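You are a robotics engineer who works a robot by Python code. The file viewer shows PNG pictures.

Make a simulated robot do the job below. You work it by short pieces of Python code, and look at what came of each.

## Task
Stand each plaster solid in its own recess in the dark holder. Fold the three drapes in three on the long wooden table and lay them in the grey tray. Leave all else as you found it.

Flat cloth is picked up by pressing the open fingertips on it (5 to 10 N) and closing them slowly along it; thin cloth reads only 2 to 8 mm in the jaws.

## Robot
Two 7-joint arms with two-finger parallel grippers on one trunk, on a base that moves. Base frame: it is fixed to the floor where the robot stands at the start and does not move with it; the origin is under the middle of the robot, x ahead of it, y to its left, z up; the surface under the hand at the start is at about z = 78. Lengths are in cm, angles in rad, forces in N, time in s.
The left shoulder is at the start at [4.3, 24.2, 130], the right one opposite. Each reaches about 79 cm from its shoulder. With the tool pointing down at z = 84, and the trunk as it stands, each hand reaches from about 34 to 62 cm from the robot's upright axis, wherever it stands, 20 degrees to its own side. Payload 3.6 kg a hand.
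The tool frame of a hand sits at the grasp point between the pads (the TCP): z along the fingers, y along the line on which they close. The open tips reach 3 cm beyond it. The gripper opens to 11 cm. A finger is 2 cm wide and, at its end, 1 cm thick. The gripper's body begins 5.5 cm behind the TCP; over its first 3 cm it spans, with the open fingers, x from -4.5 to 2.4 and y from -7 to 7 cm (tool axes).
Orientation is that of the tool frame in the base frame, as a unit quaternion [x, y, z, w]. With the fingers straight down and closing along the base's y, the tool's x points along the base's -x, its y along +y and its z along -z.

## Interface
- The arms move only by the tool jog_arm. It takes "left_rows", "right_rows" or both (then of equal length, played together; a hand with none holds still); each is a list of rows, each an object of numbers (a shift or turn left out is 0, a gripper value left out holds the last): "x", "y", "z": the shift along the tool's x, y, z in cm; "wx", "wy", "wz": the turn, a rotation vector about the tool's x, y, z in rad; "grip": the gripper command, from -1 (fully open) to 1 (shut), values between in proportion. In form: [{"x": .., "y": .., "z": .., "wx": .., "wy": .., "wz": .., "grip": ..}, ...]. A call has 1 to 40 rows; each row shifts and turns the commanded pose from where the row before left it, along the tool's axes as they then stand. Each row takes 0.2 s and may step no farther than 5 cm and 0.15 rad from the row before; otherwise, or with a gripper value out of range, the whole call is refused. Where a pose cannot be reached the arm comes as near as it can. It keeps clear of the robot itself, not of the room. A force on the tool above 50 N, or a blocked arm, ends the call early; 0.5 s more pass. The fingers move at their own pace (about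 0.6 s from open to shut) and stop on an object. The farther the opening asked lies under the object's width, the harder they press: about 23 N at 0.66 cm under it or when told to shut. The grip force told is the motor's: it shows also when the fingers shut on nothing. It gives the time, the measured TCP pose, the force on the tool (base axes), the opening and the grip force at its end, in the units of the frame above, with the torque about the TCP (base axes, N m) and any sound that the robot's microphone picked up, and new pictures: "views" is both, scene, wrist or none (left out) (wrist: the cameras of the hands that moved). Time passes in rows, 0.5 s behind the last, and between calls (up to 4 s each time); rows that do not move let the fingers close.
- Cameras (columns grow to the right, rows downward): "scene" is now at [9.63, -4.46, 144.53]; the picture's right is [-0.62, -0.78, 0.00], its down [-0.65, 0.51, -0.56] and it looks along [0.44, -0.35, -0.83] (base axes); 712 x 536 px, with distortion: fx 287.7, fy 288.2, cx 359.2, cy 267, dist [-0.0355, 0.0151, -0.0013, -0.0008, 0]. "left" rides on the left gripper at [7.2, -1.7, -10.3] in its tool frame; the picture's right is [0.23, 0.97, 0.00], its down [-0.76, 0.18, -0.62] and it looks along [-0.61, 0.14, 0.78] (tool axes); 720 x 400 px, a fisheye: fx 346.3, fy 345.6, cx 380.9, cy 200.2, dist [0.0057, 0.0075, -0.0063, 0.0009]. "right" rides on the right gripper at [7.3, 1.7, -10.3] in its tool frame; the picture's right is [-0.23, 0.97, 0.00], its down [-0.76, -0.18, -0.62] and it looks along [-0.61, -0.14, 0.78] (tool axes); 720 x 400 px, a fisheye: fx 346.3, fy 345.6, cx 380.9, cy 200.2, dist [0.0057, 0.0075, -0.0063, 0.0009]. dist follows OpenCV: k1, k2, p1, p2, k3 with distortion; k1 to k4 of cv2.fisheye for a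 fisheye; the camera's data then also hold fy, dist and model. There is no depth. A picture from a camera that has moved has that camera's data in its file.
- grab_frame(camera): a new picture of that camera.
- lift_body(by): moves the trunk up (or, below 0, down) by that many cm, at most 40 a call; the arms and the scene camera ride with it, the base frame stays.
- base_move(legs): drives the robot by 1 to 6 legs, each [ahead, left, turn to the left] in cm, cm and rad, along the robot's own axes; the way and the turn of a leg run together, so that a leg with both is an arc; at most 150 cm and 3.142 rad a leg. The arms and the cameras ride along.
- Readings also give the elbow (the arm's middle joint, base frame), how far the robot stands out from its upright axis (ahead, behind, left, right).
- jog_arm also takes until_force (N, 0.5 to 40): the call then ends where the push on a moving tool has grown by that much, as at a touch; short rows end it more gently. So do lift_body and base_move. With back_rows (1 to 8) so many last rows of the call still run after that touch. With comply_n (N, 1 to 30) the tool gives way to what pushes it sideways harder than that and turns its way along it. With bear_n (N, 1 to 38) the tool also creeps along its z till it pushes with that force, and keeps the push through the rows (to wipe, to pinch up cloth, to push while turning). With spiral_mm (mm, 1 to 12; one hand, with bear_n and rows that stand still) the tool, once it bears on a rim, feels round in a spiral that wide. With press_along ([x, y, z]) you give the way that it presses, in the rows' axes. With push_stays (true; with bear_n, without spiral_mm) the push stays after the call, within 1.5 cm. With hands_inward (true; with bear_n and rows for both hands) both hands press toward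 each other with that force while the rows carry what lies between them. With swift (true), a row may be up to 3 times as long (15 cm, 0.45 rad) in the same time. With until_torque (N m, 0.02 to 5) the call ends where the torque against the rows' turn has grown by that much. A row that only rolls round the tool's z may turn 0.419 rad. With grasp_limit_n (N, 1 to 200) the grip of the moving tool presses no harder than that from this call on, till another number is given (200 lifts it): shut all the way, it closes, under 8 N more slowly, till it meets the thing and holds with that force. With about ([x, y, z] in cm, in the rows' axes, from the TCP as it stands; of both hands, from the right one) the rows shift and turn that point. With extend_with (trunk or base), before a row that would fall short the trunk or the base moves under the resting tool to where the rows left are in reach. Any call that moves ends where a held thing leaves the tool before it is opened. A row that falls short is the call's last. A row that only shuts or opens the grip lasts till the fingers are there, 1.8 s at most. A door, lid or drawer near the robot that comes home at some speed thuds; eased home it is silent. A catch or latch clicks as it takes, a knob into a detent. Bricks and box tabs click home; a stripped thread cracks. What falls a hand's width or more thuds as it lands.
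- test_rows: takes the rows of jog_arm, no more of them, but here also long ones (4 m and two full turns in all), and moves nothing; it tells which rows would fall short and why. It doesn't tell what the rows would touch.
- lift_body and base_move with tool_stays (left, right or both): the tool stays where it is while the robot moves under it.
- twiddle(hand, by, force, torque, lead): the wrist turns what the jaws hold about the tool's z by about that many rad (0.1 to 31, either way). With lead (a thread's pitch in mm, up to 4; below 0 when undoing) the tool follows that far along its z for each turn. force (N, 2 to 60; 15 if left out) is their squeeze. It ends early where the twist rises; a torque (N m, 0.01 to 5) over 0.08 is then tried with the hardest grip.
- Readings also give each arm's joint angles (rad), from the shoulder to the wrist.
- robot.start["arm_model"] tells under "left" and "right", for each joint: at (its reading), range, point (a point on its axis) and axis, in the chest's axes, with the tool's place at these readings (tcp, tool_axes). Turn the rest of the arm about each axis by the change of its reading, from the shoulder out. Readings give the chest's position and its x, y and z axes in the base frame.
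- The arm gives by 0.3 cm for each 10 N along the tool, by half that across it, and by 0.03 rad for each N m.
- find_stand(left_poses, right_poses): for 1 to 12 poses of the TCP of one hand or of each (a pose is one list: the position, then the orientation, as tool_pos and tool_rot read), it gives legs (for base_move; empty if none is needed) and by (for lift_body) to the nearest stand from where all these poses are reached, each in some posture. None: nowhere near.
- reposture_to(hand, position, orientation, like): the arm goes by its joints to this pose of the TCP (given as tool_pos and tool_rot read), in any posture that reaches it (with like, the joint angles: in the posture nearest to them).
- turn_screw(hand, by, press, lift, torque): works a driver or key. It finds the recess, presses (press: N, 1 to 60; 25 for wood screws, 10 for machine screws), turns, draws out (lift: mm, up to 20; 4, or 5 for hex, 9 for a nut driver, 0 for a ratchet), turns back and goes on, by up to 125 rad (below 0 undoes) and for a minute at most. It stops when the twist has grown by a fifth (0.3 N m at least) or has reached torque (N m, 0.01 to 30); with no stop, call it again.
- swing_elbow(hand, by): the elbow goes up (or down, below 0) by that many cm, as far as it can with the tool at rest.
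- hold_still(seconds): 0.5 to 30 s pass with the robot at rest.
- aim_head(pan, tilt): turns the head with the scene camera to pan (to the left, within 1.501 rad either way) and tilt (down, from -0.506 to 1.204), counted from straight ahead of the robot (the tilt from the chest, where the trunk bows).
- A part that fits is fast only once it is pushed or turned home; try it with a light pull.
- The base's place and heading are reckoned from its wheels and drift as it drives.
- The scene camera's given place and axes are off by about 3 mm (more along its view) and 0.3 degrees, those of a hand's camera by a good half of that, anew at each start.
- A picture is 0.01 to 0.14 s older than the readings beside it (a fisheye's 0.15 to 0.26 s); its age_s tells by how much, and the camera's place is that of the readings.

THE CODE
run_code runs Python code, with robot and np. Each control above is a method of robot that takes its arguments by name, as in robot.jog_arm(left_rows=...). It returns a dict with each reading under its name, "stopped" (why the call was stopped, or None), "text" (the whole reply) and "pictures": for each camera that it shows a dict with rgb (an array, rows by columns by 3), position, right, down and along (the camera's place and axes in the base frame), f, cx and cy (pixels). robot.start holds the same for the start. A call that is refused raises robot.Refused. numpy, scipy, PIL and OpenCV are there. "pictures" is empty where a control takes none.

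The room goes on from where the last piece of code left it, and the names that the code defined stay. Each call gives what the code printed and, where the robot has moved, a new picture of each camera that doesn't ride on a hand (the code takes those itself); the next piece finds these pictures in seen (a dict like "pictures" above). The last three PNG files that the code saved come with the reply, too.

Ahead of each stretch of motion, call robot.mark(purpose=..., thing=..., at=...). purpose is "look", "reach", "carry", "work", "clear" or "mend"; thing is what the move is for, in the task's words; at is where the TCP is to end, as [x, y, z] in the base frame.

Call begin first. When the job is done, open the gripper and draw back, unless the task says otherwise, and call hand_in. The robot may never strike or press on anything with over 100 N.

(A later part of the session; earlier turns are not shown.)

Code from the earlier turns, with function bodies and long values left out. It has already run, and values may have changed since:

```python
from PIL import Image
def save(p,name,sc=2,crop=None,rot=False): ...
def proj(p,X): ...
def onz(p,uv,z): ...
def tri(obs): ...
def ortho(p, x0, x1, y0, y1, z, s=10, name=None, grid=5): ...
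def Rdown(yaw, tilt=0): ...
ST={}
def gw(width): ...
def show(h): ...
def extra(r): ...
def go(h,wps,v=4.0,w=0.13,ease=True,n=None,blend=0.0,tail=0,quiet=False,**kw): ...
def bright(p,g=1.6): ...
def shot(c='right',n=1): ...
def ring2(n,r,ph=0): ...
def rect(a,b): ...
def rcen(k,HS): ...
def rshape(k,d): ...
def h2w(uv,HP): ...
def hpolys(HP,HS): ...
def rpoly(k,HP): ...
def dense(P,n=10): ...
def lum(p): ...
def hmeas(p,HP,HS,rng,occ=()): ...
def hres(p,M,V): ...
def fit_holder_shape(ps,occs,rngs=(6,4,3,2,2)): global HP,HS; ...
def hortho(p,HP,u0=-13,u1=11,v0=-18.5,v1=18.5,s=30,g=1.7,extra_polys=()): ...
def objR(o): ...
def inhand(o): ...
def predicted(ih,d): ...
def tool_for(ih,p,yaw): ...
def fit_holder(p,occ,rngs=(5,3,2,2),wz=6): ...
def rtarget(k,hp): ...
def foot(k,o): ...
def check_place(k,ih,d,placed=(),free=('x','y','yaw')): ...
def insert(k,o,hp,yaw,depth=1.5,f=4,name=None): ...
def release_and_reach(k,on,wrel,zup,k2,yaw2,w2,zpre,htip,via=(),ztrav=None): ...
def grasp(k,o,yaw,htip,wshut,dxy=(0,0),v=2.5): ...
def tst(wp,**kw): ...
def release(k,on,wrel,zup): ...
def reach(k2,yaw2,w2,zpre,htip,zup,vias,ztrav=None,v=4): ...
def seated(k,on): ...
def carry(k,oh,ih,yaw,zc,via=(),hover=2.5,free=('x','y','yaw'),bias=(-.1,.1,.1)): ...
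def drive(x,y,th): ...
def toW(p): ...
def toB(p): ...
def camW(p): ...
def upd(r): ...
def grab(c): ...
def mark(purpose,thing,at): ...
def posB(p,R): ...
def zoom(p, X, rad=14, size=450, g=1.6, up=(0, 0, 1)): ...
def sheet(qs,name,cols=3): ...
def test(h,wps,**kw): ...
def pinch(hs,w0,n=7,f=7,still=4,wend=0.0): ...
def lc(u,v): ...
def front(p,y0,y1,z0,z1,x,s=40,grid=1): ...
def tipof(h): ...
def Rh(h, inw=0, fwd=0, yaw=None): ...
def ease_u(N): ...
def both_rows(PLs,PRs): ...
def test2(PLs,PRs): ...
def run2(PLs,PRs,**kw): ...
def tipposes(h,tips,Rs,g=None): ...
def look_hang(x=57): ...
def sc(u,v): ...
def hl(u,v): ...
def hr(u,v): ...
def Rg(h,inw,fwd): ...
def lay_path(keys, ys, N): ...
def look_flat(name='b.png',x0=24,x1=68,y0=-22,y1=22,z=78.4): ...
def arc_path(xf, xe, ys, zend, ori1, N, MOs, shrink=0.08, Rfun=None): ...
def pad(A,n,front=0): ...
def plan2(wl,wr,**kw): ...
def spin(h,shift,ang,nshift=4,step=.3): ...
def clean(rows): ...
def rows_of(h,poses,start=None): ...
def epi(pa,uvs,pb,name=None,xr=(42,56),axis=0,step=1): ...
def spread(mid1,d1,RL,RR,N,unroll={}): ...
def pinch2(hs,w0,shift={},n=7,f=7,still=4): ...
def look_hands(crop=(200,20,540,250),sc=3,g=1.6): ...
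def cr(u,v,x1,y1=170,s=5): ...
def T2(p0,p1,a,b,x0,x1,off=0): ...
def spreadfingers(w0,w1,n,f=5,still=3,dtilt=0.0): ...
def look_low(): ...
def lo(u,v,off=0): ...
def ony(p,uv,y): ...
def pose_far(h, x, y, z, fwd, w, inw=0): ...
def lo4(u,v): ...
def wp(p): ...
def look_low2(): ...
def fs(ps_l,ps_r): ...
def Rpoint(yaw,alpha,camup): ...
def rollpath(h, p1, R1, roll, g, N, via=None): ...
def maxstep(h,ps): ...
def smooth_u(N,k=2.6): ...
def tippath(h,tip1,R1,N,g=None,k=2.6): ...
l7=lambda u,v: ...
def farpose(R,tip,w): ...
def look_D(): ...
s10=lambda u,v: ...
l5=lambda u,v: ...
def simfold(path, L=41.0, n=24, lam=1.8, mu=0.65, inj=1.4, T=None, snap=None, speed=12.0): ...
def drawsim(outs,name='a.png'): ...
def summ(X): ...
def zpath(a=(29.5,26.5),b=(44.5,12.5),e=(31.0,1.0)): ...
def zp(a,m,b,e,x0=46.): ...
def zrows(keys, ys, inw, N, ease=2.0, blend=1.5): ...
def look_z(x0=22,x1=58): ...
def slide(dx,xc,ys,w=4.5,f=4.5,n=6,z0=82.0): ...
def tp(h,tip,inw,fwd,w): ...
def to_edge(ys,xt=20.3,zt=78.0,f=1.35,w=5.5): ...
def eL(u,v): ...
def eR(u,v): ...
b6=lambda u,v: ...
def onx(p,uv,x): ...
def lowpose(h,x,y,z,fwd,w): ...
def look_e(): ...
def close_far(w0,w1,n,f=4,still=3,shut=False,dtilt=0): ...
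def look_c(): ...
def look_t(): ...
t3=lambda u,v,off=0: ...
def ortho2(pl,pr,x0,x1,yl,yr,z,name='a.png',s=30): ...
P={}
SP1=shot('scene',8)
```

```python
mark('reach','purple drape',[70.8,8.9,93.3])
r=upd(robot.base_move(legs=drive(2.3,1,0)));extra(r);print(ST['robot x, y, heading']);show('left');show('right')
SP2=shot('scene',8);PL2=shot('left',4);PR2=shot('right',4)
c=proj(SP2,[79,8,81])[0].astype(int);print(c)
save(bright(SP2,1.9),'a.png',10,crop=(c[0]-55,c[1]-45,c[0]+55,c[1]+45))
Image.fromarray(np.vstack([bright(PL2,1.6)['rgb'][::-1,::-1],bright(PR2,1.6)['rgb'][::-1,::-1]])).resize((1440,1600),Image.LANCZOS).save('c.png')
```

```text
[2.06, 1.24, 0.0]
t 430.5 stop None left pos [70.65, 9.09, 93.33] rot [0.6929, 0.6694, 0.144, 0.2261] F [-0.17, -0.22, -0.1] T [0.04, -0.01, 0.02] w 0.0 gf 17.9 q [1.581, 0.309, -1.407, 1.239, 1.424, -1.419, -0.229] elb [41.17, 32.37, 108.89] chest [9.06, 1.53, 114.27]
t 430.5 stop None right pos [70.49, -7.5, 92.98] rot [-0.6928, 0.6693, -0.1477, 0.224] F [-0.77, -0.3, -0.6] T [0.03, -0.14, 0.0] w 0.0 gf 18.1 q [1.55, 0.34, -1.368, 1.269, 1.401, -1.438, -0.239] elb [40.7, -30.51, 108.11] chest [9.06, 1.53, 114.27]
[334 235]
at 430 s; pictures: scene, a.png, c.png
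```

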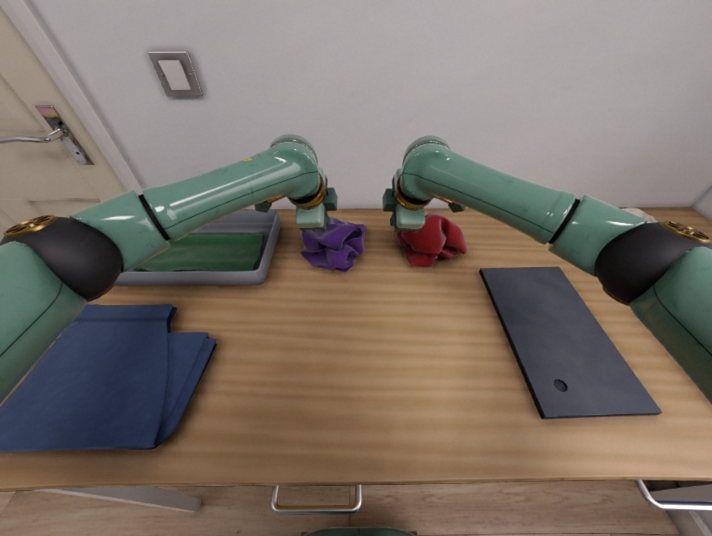

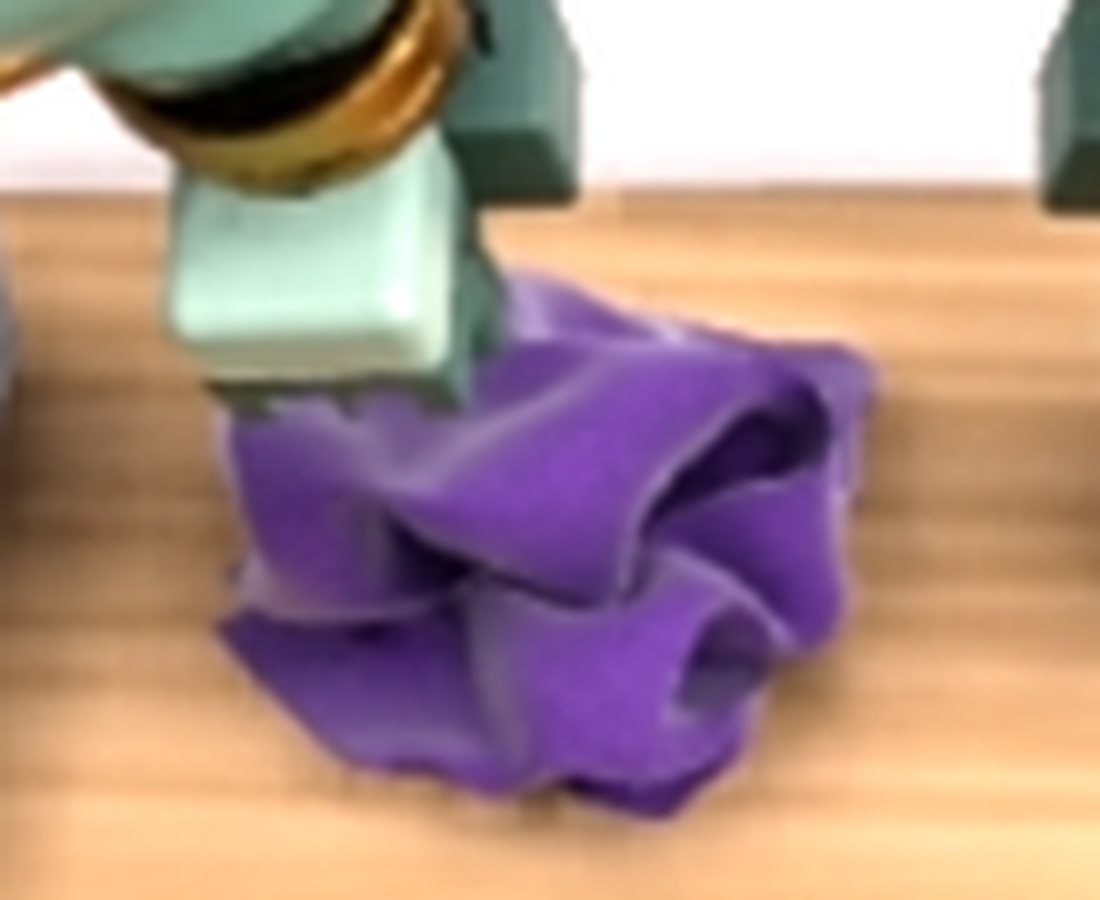

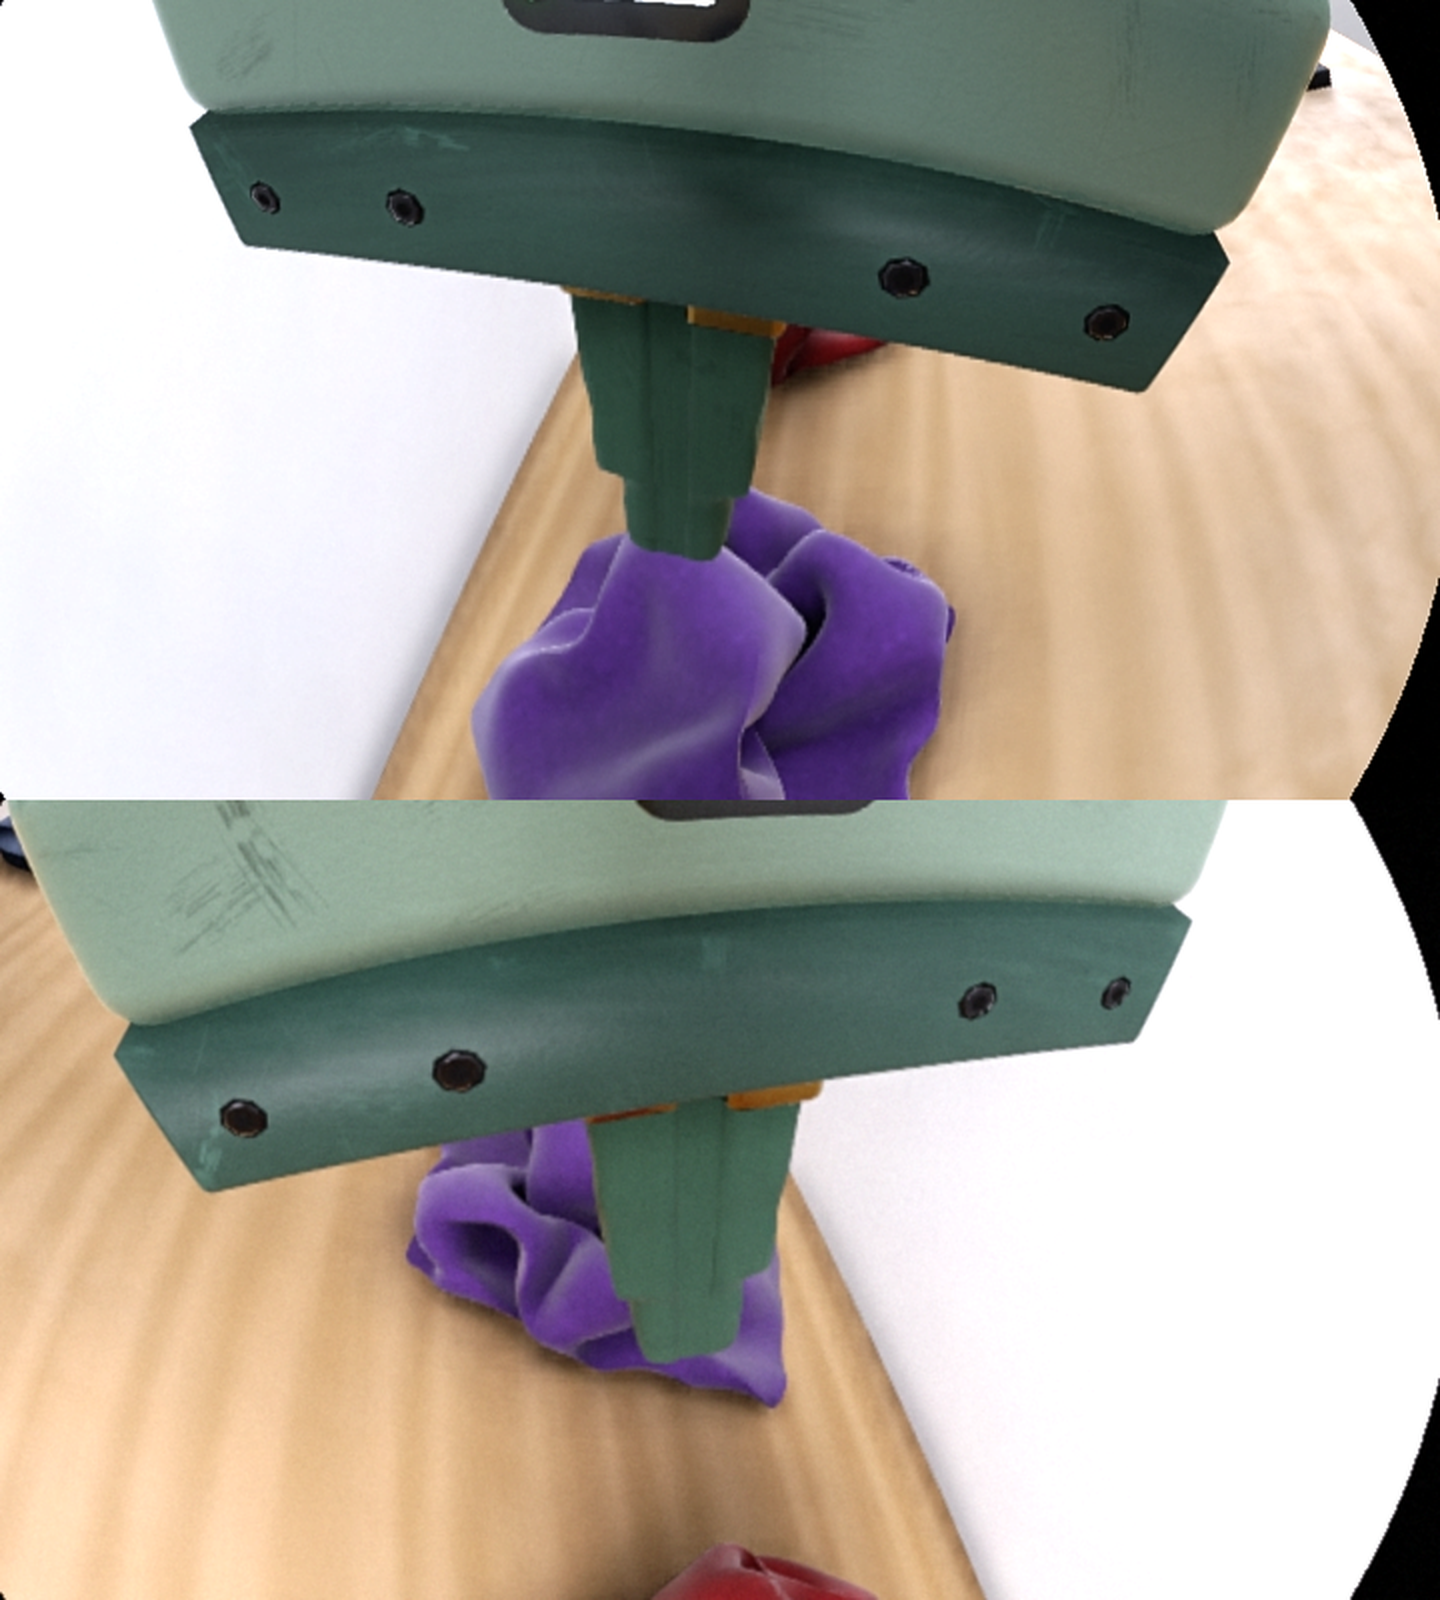

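```python
PL2=shot('left',8);PR2=shot('right',8)
Image.fromarray(bright(PL2,2.2)['rgb'][0:170,230:500][::-1,::-1]).resize((1350,850),Image.LANCZOS).save('a.png')
Image.fromarray(bright(PR2,2.0)['rgb'][85:245,315:525][::-1,::-1]).resize((1260,960),Image.LANCZOS).save('b.png')
print(PL2['position'],PR2['position'])
```

```text
[ 64.419  17.549 100.57 ] [ 64.227 -15.928 100.34 ]
at 430 s; pictures: a.png, b.png
```

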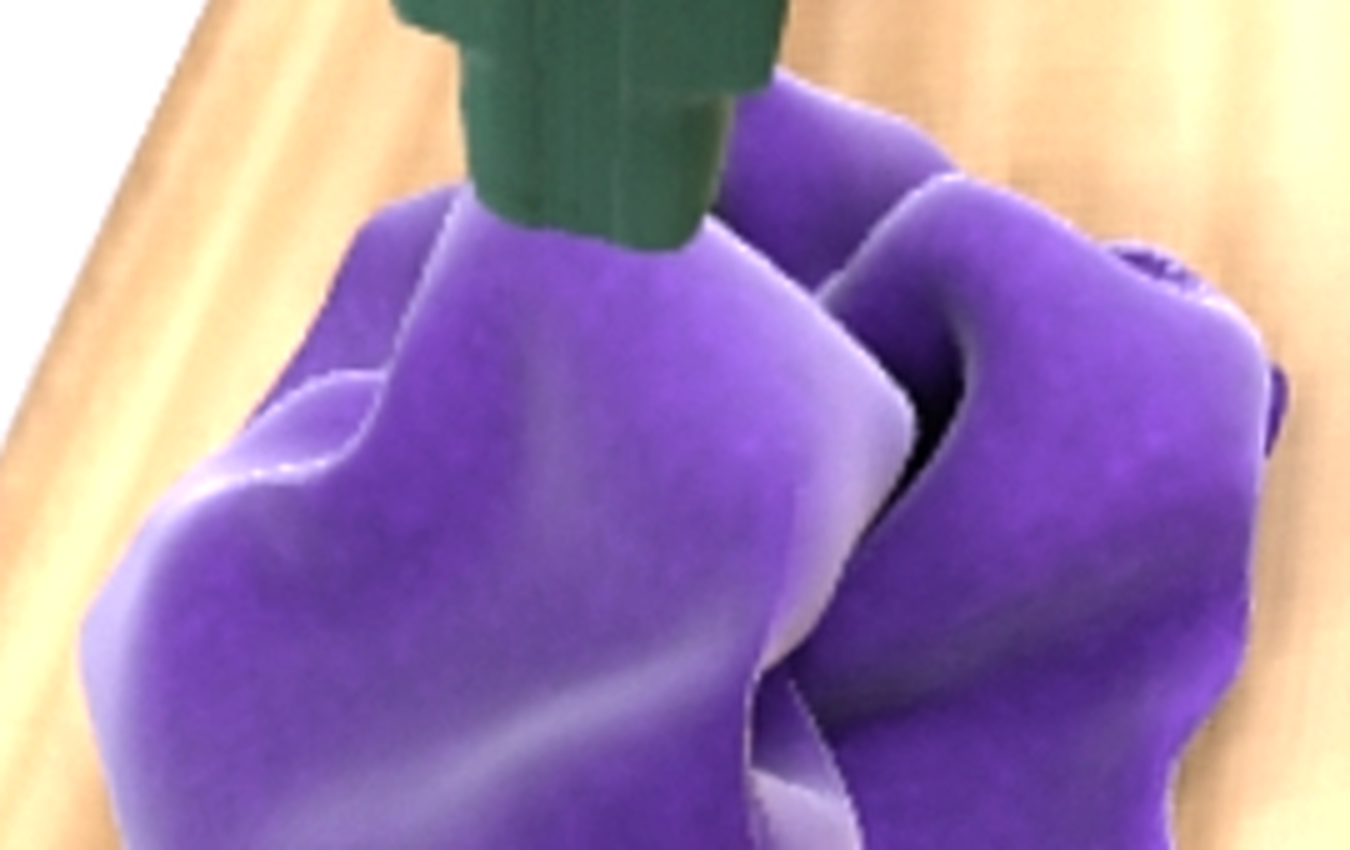

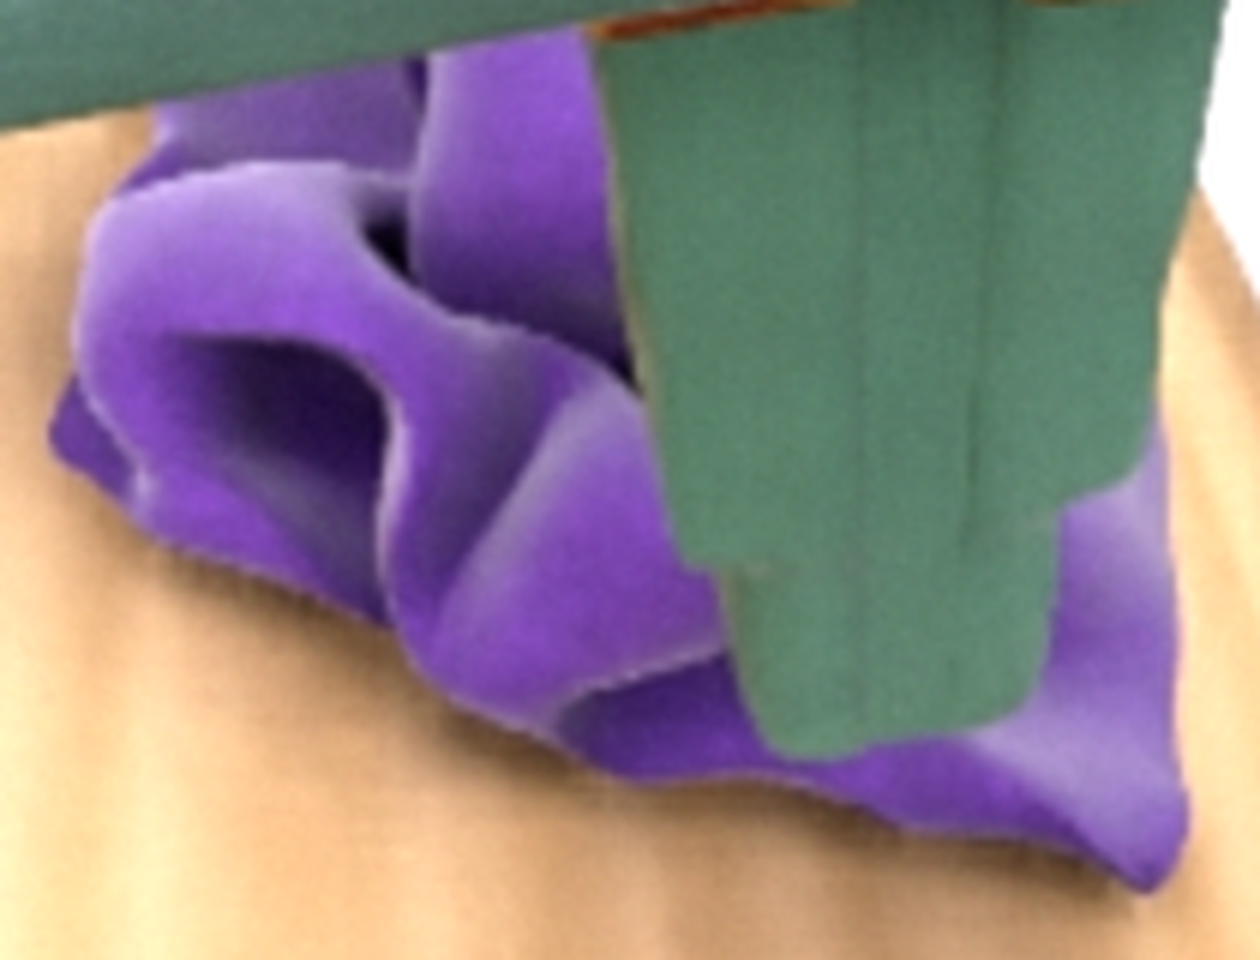

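```python
f1=lambda u,v:(445+u/12-.5,205+v/12-.5);f2=lambda u,v:(279+u/10-.5,190+v/10-.5)
for n,a,b in(('flat tip',(133,571),(217,628)),('second',(125,505),(228,578)),('flap',(690,545),(620,598)),('near',(790,800),(665,818)),('edge',(420,742),(345,762))):
    print(n,tri([(SP1,f1(*a)),(SP2,f2(*b))]),onz(SP2,f2(*b),78.5))
fr=lambda u,v:(525-u/6-.5,245-v/6-.5)
print('far tip',onz(PR2,fr(1150,890),78.8),'near tip',onz(PR2,fr(52,440),78.8))
ortho(bright(SP2,1.9),66,92,-4,24,78.5,s=36,name='a.png',grid=2)
ortho(bright(SP1,1.9),66,92,-4,24,78.5,s=36,name='b.png',grid=2)
```

```text
flat tip (array([75.325, 16.771, 78.455]), [array([-0.1,  0.4]), array([ 0.1, -0.4])]) [[75.12  16.758 78.5  ]]
second (array([76.967, 16.658, 78.82 ]), [array([-0.1,  0.7]), array([ 0.1, -0.7])]) [[77.063 16.739 78.5  ]]
flap (array([73.485,  6.025, 81.055]), [array([-0.1,  0.1]), array([ 0.1, -0.1])]) [[76.256  6.286 78.5  ]]
near (array([68.362,  4.822, 78.585]), [array([-0.1,  0.4]), array([ 0.1, -0.4])]) [[68.305  4.846 78.5  ]]
edge (array([69.107, 12.602, 79.65 ]), [array([-0.1,  0. ]), array([ 0.1, -0. ])]) [[70.228 12.878 78.5  ]]
far tip [[85.172 -1.923 78.8  ]] near tip [[68.248  3.669 78.8  ]]
at 430 s; pictures: a.png, b.png
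```

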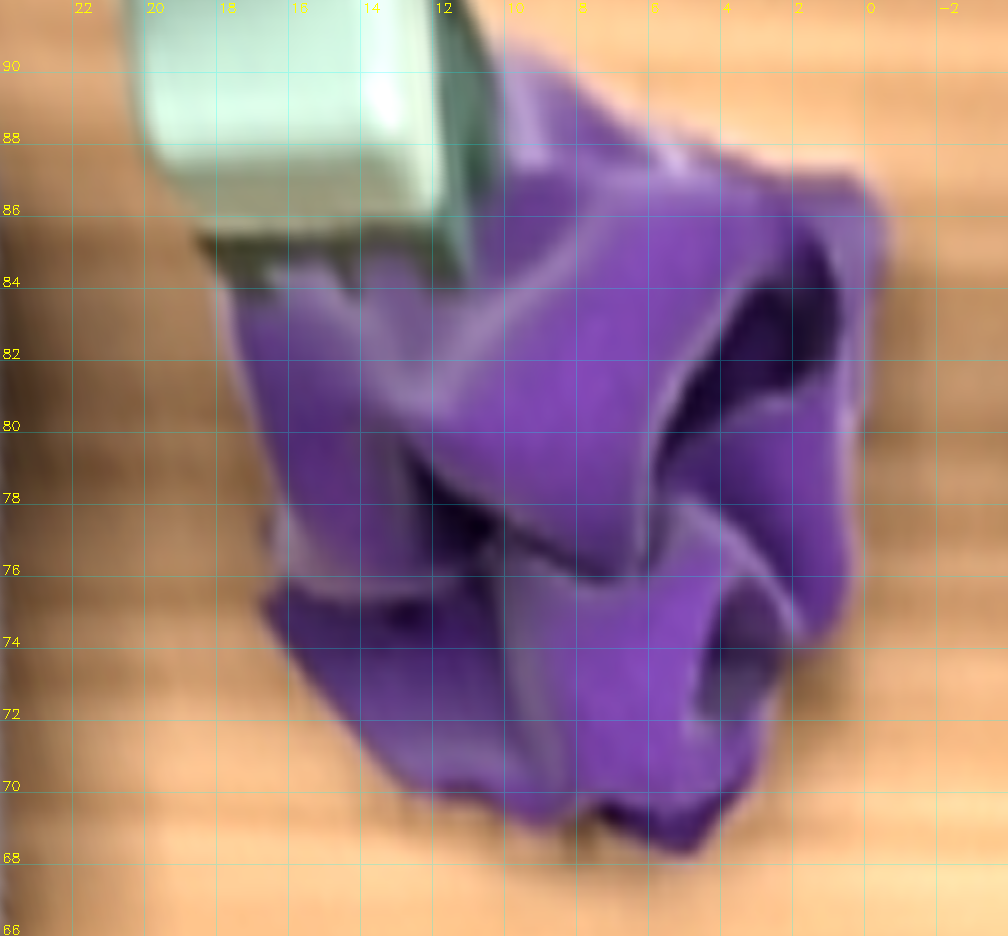

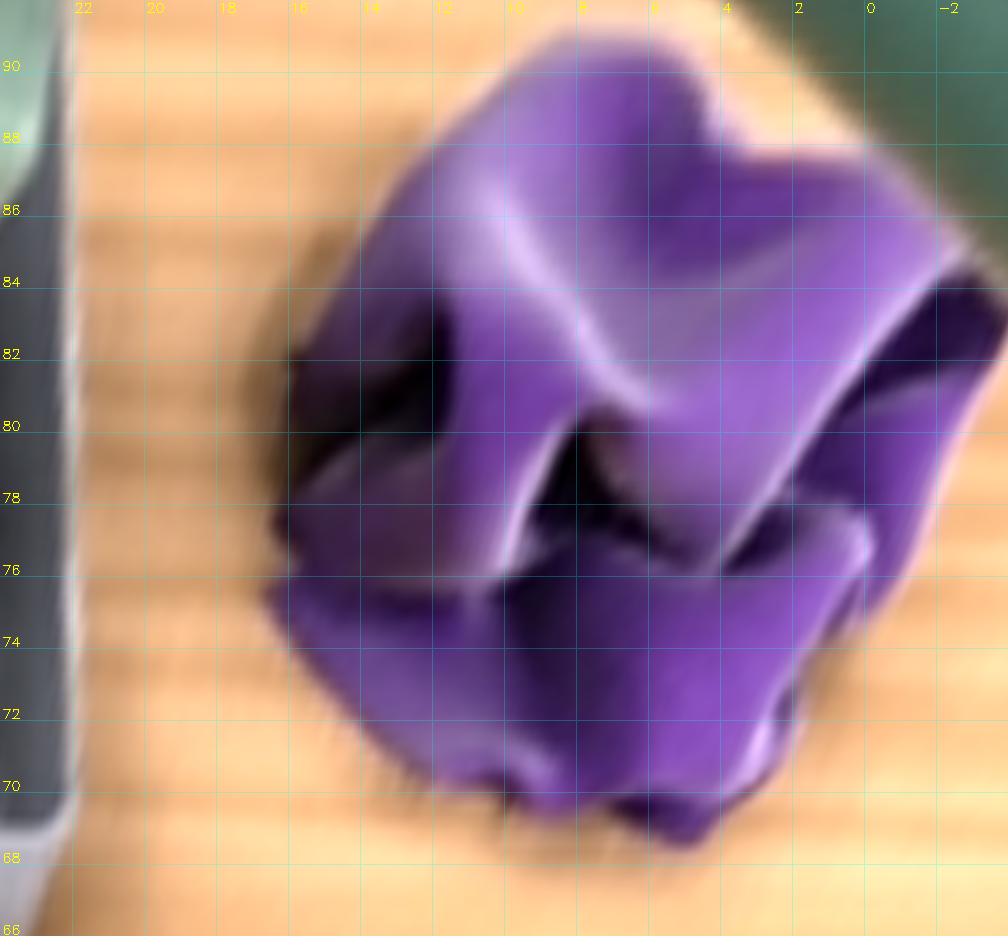

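```python
print(ST['trunk travel left (down, up)'],ST['stands out'])
for tilt in(.35,.42,.5):
    R=Rdown(-.5,tilt);tip=np.array([74,15.4,78.3])
    pre=tip-R.apply([0,0,3])+[-1,0.3,5]
    test('left',[(pre,R,gw(3.5)),(tip-R.apply([0,0,3]),R)])
    for nm,pt in(('cam',[7.2,-1.7,-10.3]),('b1',[2.4,7,-5.5]),('b2',[2.4,-7,-5.5])): print('  ',nm,(tip+R.apply(np.array(pt)-[0,0,3])).round(1))
```

```text
[-25.6, 50.7] [71.0, 32.0, 38.0, 39.0]
12 rows: every row is in reach
   cam [63.2 19.3 88.3]
   b1 [72.8 24.  85.5]
   b2 [66.1 11.7 85.5]
12 rows: every row is in reach
   cam [62.7 19.7 87.5]
   b1 [72.4 24.3 85.1]
   b2 [65.7 12.  85.1]
12 rows: every row is in reach
   cam [62.  20.  86.5]
   b1 [71.9 24.5 84.6]
   b2 [65.2 12.2 84.6]
at 430 s; pictures: scene
```

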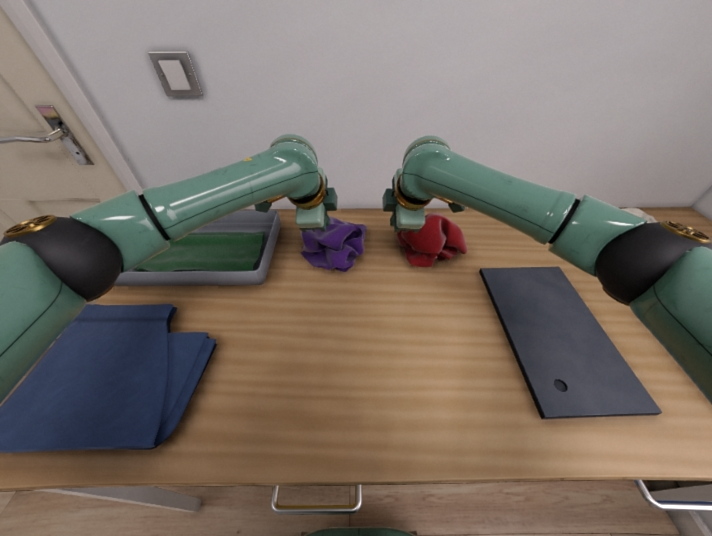

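```python
R=Rdown(-.5,.35);tip=np.array([74,15.4,78.3]);pre=tip-R.apply([0,0,3])+[-1,0.3,4.5]
PL,PR=plan2([(pre+[0,-1,3],R,gw(3.5)),(pre,R)],[([50,-18,94],Rh('right',1.1,.25),gw(4))],blend=1.5)
if test2(PL,PR):
    mark('reach','purple drape',pre);run2(PL,PR)
    pl=shot('left',6);Image.fromarray(bright(pl,2.0)['rgb'][0:230,220:540][::-1,::-1]).resize((1280,920),Image.LANCZOS).save('a.png')
    ortho(bright(pl,2.0),66,82,6,22,78.5,s=60,name='b.png',grid=1)
```

```text
12 rows: every row is in reach
t 433.6 stop None left pos [72.08, 16.11, 85.59] rot [0.2437, 0.9542, -0.0452, 0.1674] F [-0.22, -0.63, -0.4] T [0.06, -0.02, 0.02] w 3.43 gf 0.1 q [1.459, 0.298, -1.285, 0.888, 1.609, -1.4, 0.459] elb [40.47, 32.07, 105.59] chest [9.05, 1.44, 114.29]
t 433.6 stop None right pos [49.98, -18.09, 94.02] rot [0.6442, -0.5513, -0.2895, -0.4441] F [-0.19, -0.83, -0.8] T [0.15, -0.03, -0.01] w 4.03 gf 0.1 q [0.911, 1.11, -0.876, 1.866, 2.48, -1.065, -1.171] elb [22.75, -49.72, 103.2] chest [9.05, 1.44, 114.29]
  >> left joints allow a turn about the tool's z of: [3.316, -2.443]
  >> right joints allow a turn about the tool's z of: [4.538, -2.967]
at 434 s; pictures: scene, a.png, b.png
```

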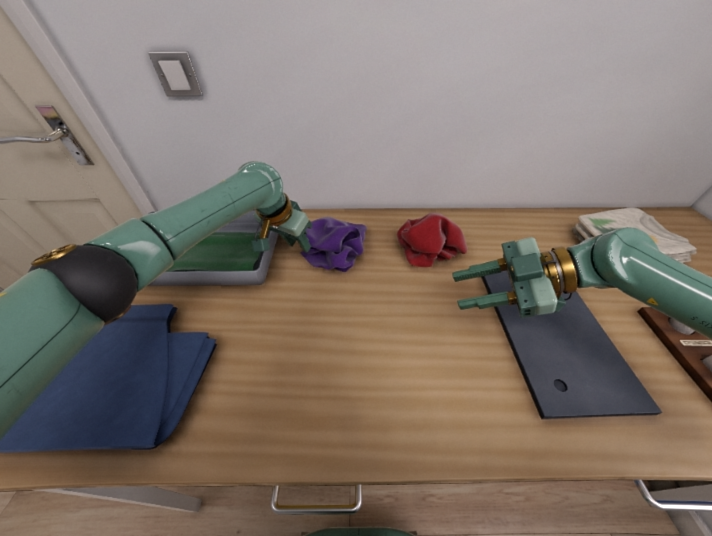

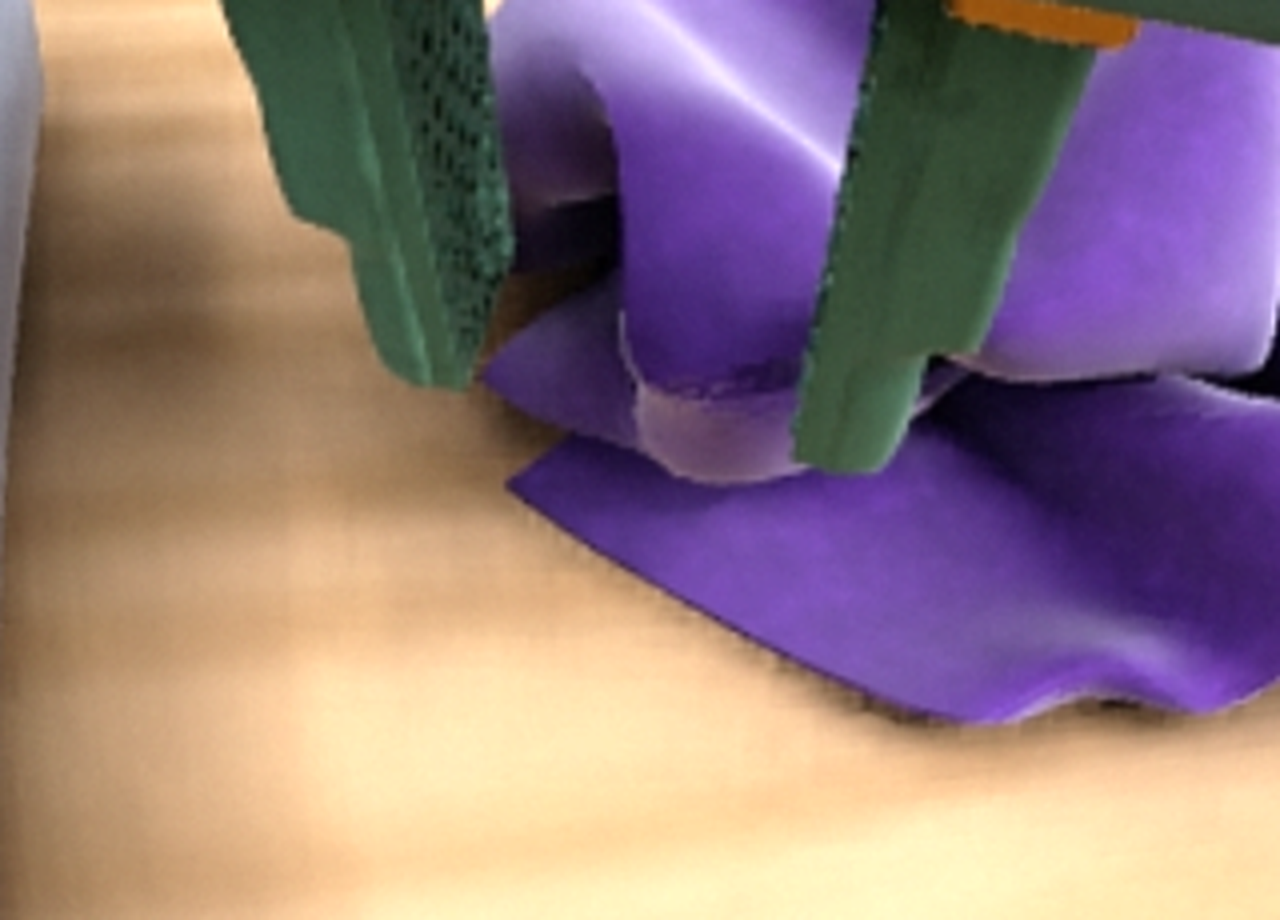

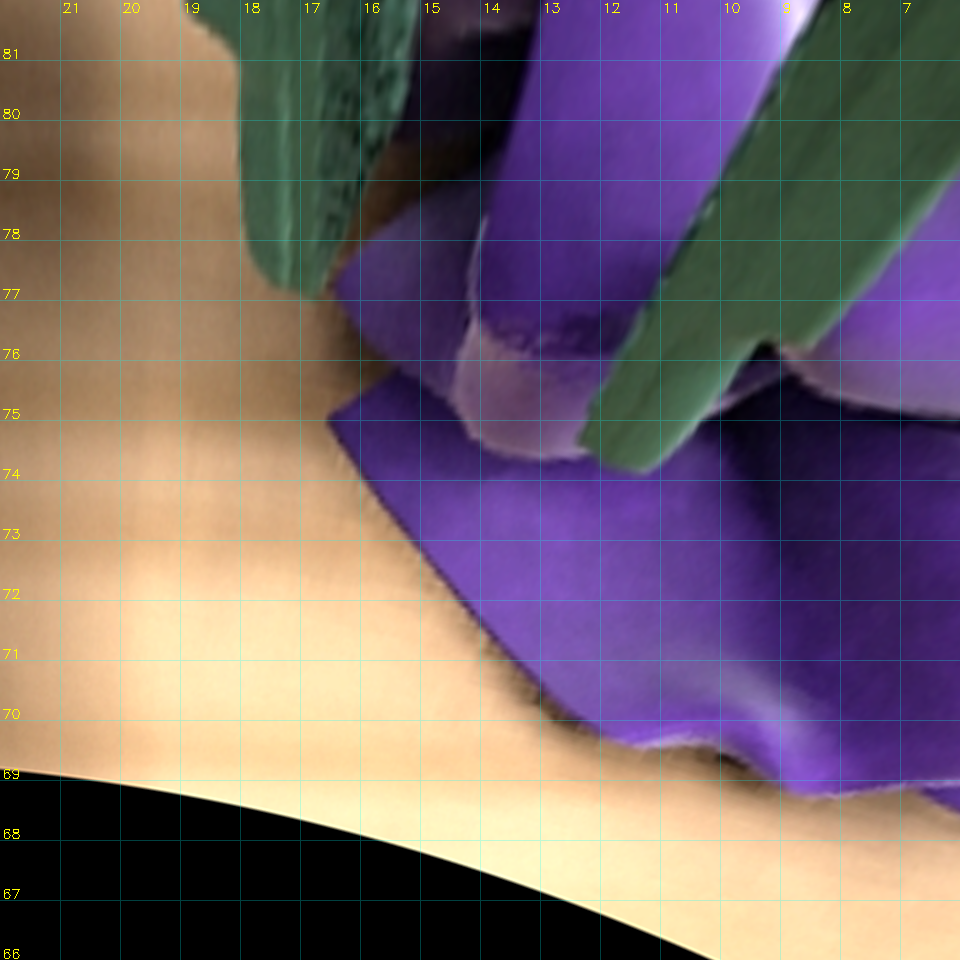

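```python
fl=lambda u,v:(540-u/4-.5,230-v/4-.5)
PL3=pl;print(pl['position'])
print('tip',tri([(pl,fl(507,484)),(SP2,f2(217,628)),(SP1,f1(133,571))]),onz(pl,fl(507,484),78.5))
print('second',tri([(pl,fl(480,378)),(SP2,f2(228,578)),(SP1,f1(125,505))]))
print('nose',tri([(pl,fl(730,483)),(SP2,f2(330,625))]))
fl2=lambda u,v:(500-u/5-.5,170-v/5-.5)
print('edge wave',tri([(pl,fl(985,722)),(SP2,f2(355,765))]),tri([(pl,fl(1200,712)),(SP2,f2(495,797))]))
print('edge wave',tri([(pl,fl(1200,712)),(PL2,fl2(1245,660))]),tri([(pl,fl(1090,692)),(PL2,fl2(1168,770))]))
for z in(78.5,79,79.5,80,80.5): print(z,onz(pl,fl(730,483),z),onz(pl,fl(637,400),z),onz(pl,fl(637,447),z),onz(pl,fl(570,435),z))
S=shot('scene',8);c=proj(S,[75,15,79])[0].astype(int);save(bright(S,2.2),'a.png',16,crop=(c[0]-30,c[1]-25,c[0]+30,c[1]+25))
pr=shot('right',6);Image.fromarray(bright(pr,1.6)['rgb'][::-1,::-1]).resize((1440,800),Image.LANCZOS).save('b.png')
```

```text
[62.158 19.644 92.84 ]
tip (array([75.13 , 16.695, 78.562]), [array([3.3, 1.6]), array([ 0.2, -0.2]), array([0.5, 0.6])]) [[75.036 16.529 78.5  ]]
second (array([76.905, 16.621, 78.861]), [array([1.4, 0.2]), array([ 0.2, -0.6]), array([0.1, 0.7])])
nose (array([74.053, 13.651, 79.277]), [array([-0.4,  4.3]), array([-0.2,  0.9])])
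edge wave (array([69.007, 12.357, 79.683]), [array([ 0.1, -0.6]), array([ 0. , -0.1])]) (array([68.688,  9.015, 78.818]), [array([-0.1,  0.4]), array([-0. ,  0.1])])
edge wave (array([68.695,  9.159, 78.909]), [array([1.5, 0.7]), array([-1.1,  0.8])]) (array([69.493, 10.613, 79.072]), [array([3.5, 1.7]), array([-2.5,  1.9])])
78.5 [[74.415 13.445 78.5  ]] [[76.34  14.258 78.5  ]] [[75.387 14.537 78.5  ]] [[75.816 15.426 78.5  ]]
79 [[73.988 13.661 79.   ]] [[75.846 14.446 79.   ]] [[74.925 14.715 79.   ]] [[75.339 15.573 79.   ]]
79.5 [[73.56  13.877 79.5  ]] [[75.351 14.633 79.5  ]] [[74.464 14.893 79.5  ]] [[74.863 15.72  79.5  ]]
80 [[73.133 14.093 80.   ]] [[74.857 14.821 80.   ]] [[74.003 15.071 80.   ]] [[74.387 15.867 80.   ]]
80.5 [[72.705 14.31  80.5  ]] [[74.362 15.009 80.5  ]] [[73.542 15.249 80.5  ]] [[73.911 16.014 80.5  ]]
at 434 s; pictures: a.png, b.png
```

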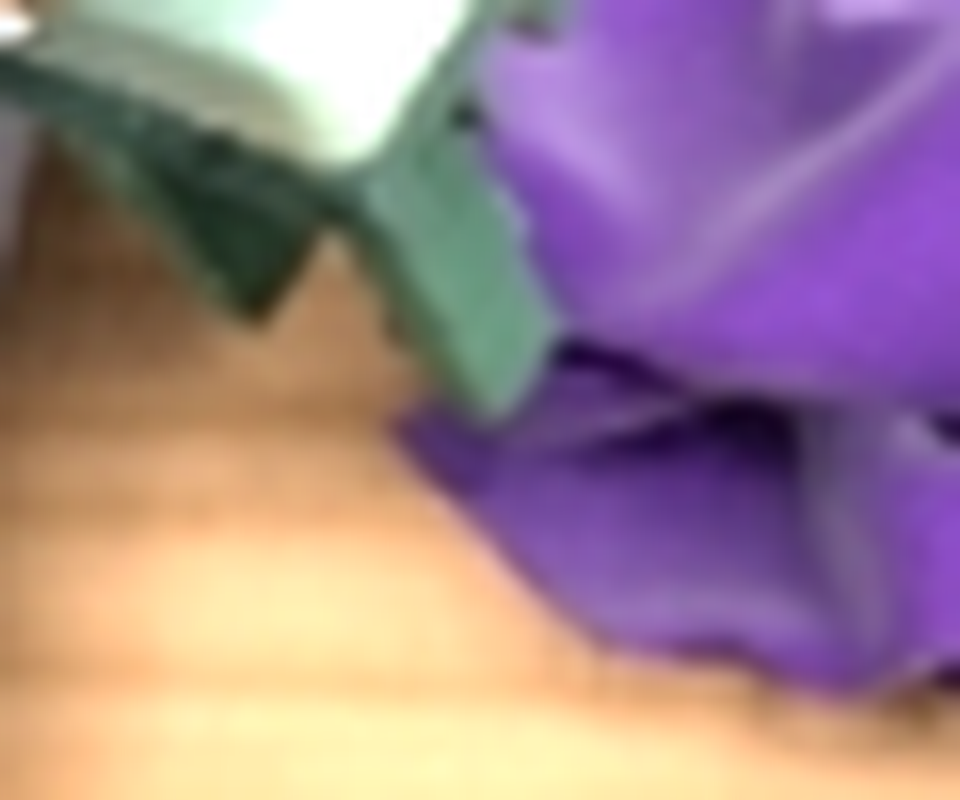

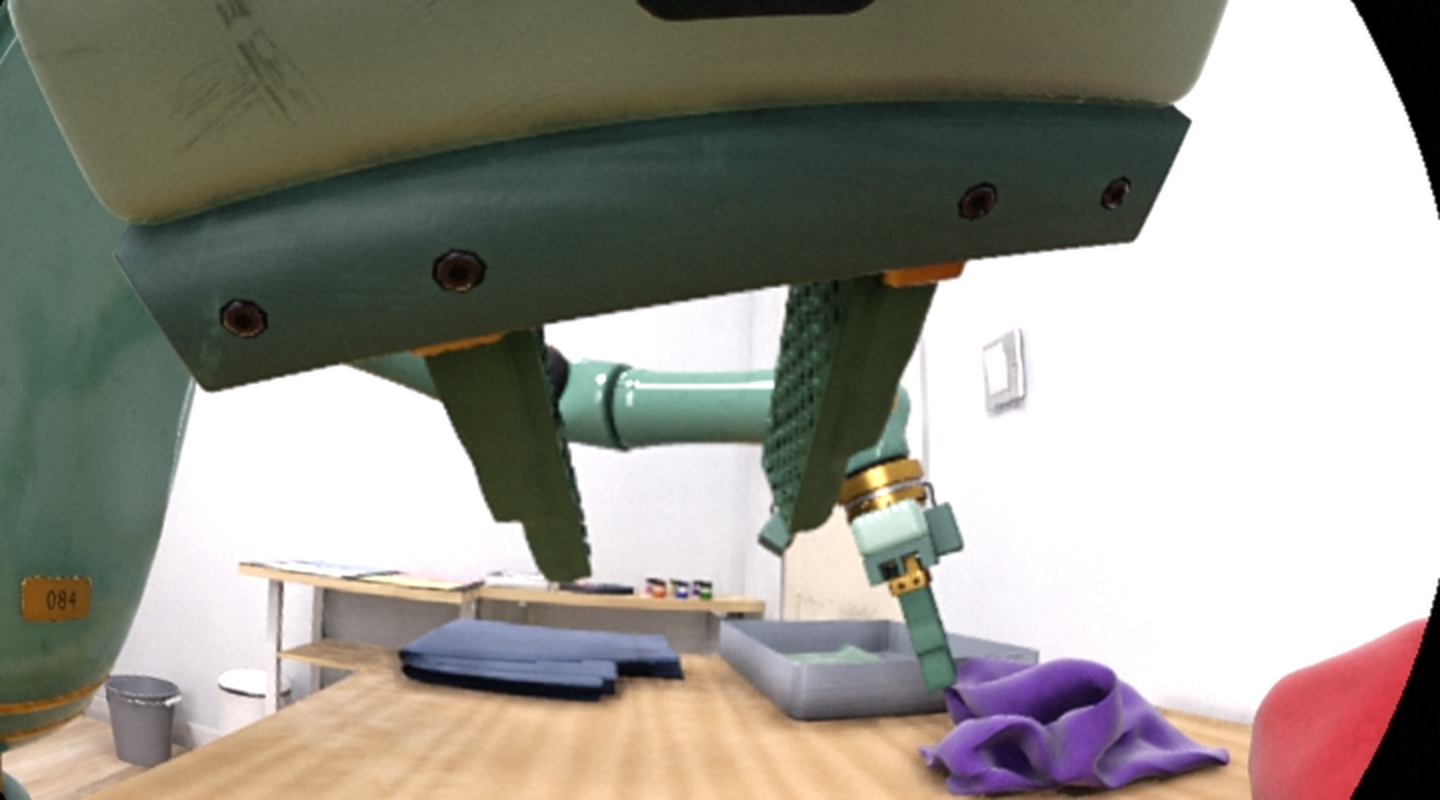

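```python
pr=shot('right',12);PR3=pr
Image.fromarray(bright(pr,1.9)['rgb'][0:80,90:280][::-1,::-1]).resize((1520,640),Image.BICUBIC).save('b.png')
fr3=lambda u,v:(280-u/8-.5,80-v/8-.5)
print(pr['position'])
print(tri([(pr,(720-1228/2-.5,400-757/2-.5)),(PR2,fr(1150,890))]))
S=shot('scene',10);c=proj(S,[80,3,80])[0].astype(int);save(bright(S,2.0),'a.png',16,crop=(c[0]-35,c[1]-30,c[0]+30,c[1]+35));print(c)
```

```text
[ 48.723 -30.642  91.93 ]
(array([84.973, -2.178, 79.09 ]), [array([ 0.8, -0.1]), array([-0.9, -0.6])])
[352 235]
at 434 s; pictures: b.png, a.png
```

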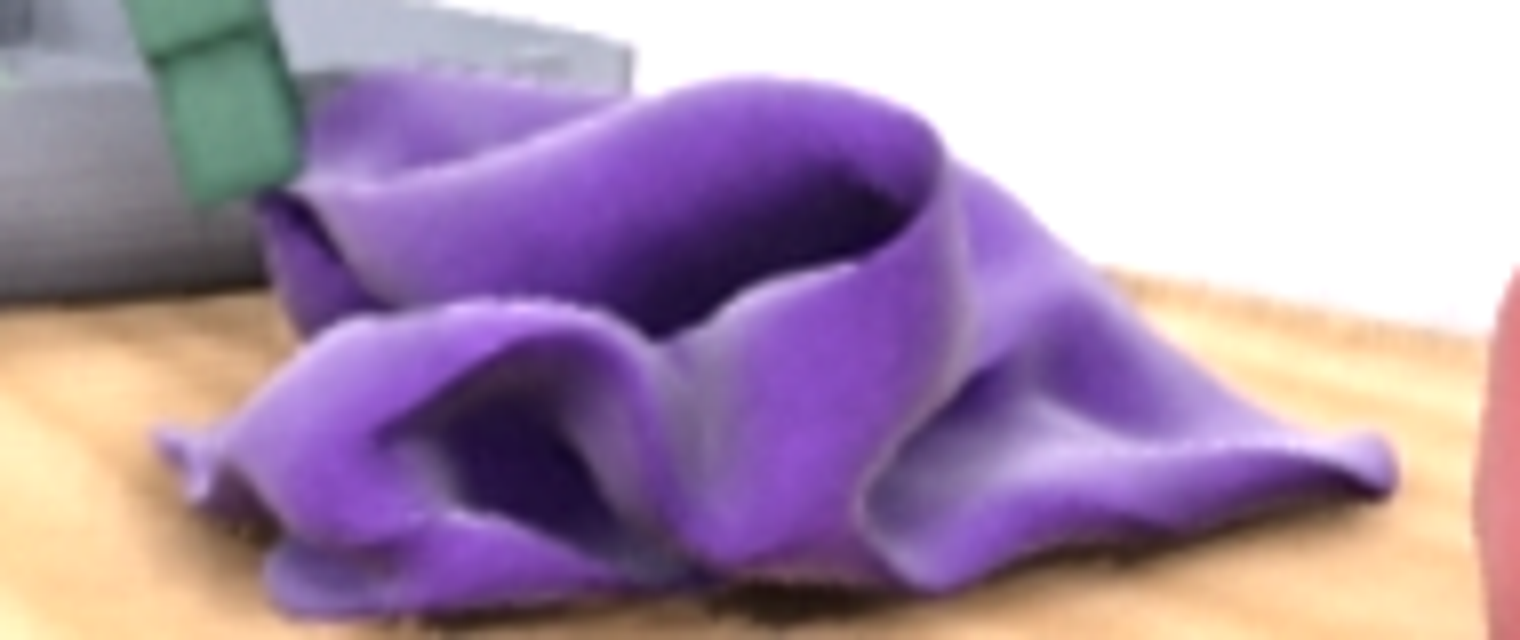

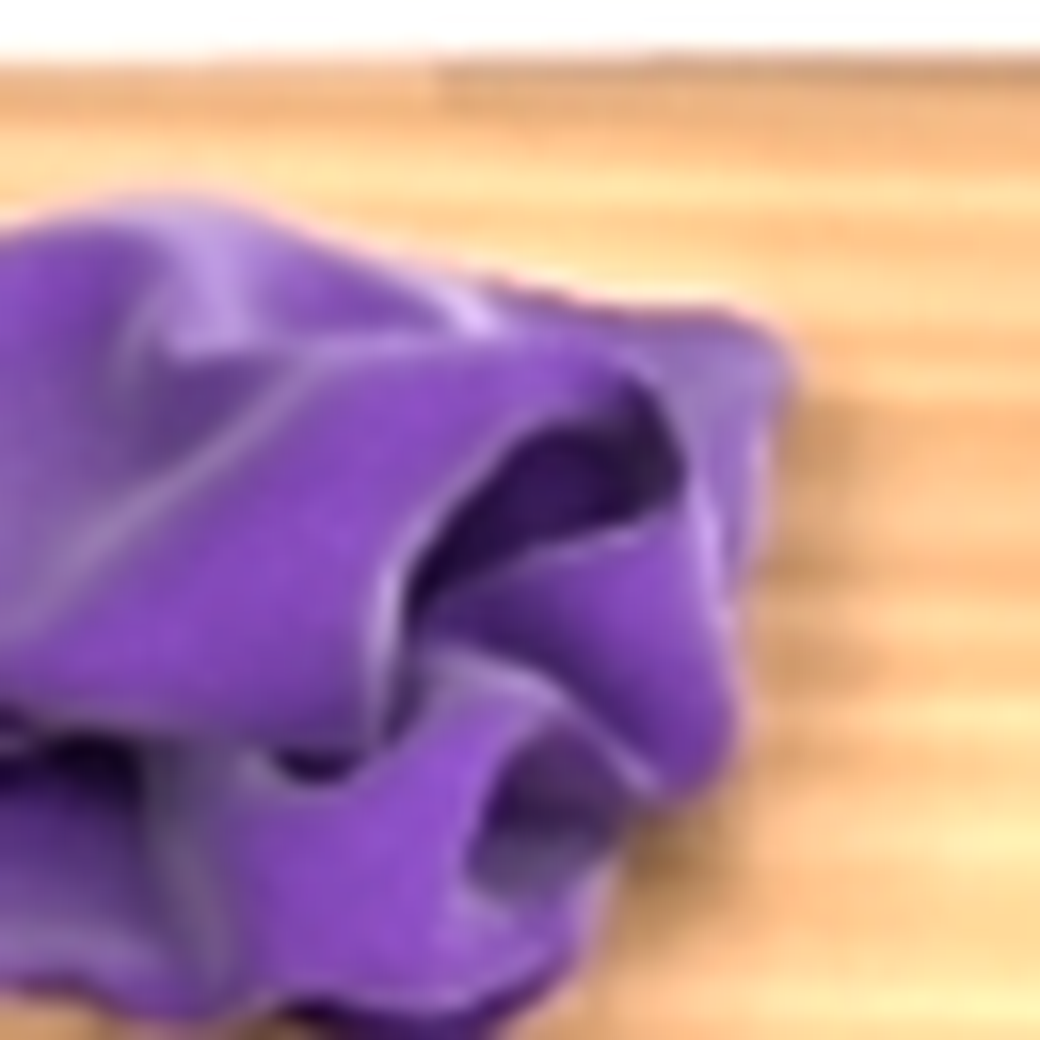

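```python
C=np.array([75.05,16.55,78.3]);e=np.array([-.79,-.61,0]);nn=np.array([.61,-.79,0])
R=Rdown(-.913,.27);tip=C+2.2*e+1.15*nn
p1=tip-R.apply([0,0,3])+[0,0,.85]
wps=[(p1+[0,0,1.5]-.8*nn,R,gw(3.3)),(p1,R)]
t=test('left',wps+[(p1-[0,0,.8],R)],v=2.5)
for nm,pt in(('cam',[7.2,-1.7,-10.3]),('b1',[2.4,7,-5.5]),('b2',[2.4,-7,-5.5])): print('  ',nm,(tip-2*nn+R.apply(np.array(pt)-[0,0,3])).round(1))
if 'every row' in t:
    mark('reach','purple drape',p1);go('left',wps,v=2.0,blend=.5)
    pl=shot('left',6);Image.fromarray(bright(pl,2.4)['rgb'][20:190,260:500][::-1,::-1]).resize((1200,850),Image.LANCZOS).save('a.png')
    ortho(bright(pl,2.4),69,80,9,20,78.5,s=80,name='b.png',grid=1)
```

```text
6 rows: left hand would fall short: row 5 (row 5: the arm is stretched; short by 1.7 cm and 0.0 rad; the last pose is in reach with the trunk moved by -10.0 cm; with extend_with the robot looks for a place from which the rows are in reach)
   cam [65.  23.1 89.2]
   b1 [75.5 23.8 85.9]
   b2 [64.5 15.2 85.9]
at 434 s; pictures: scene
```

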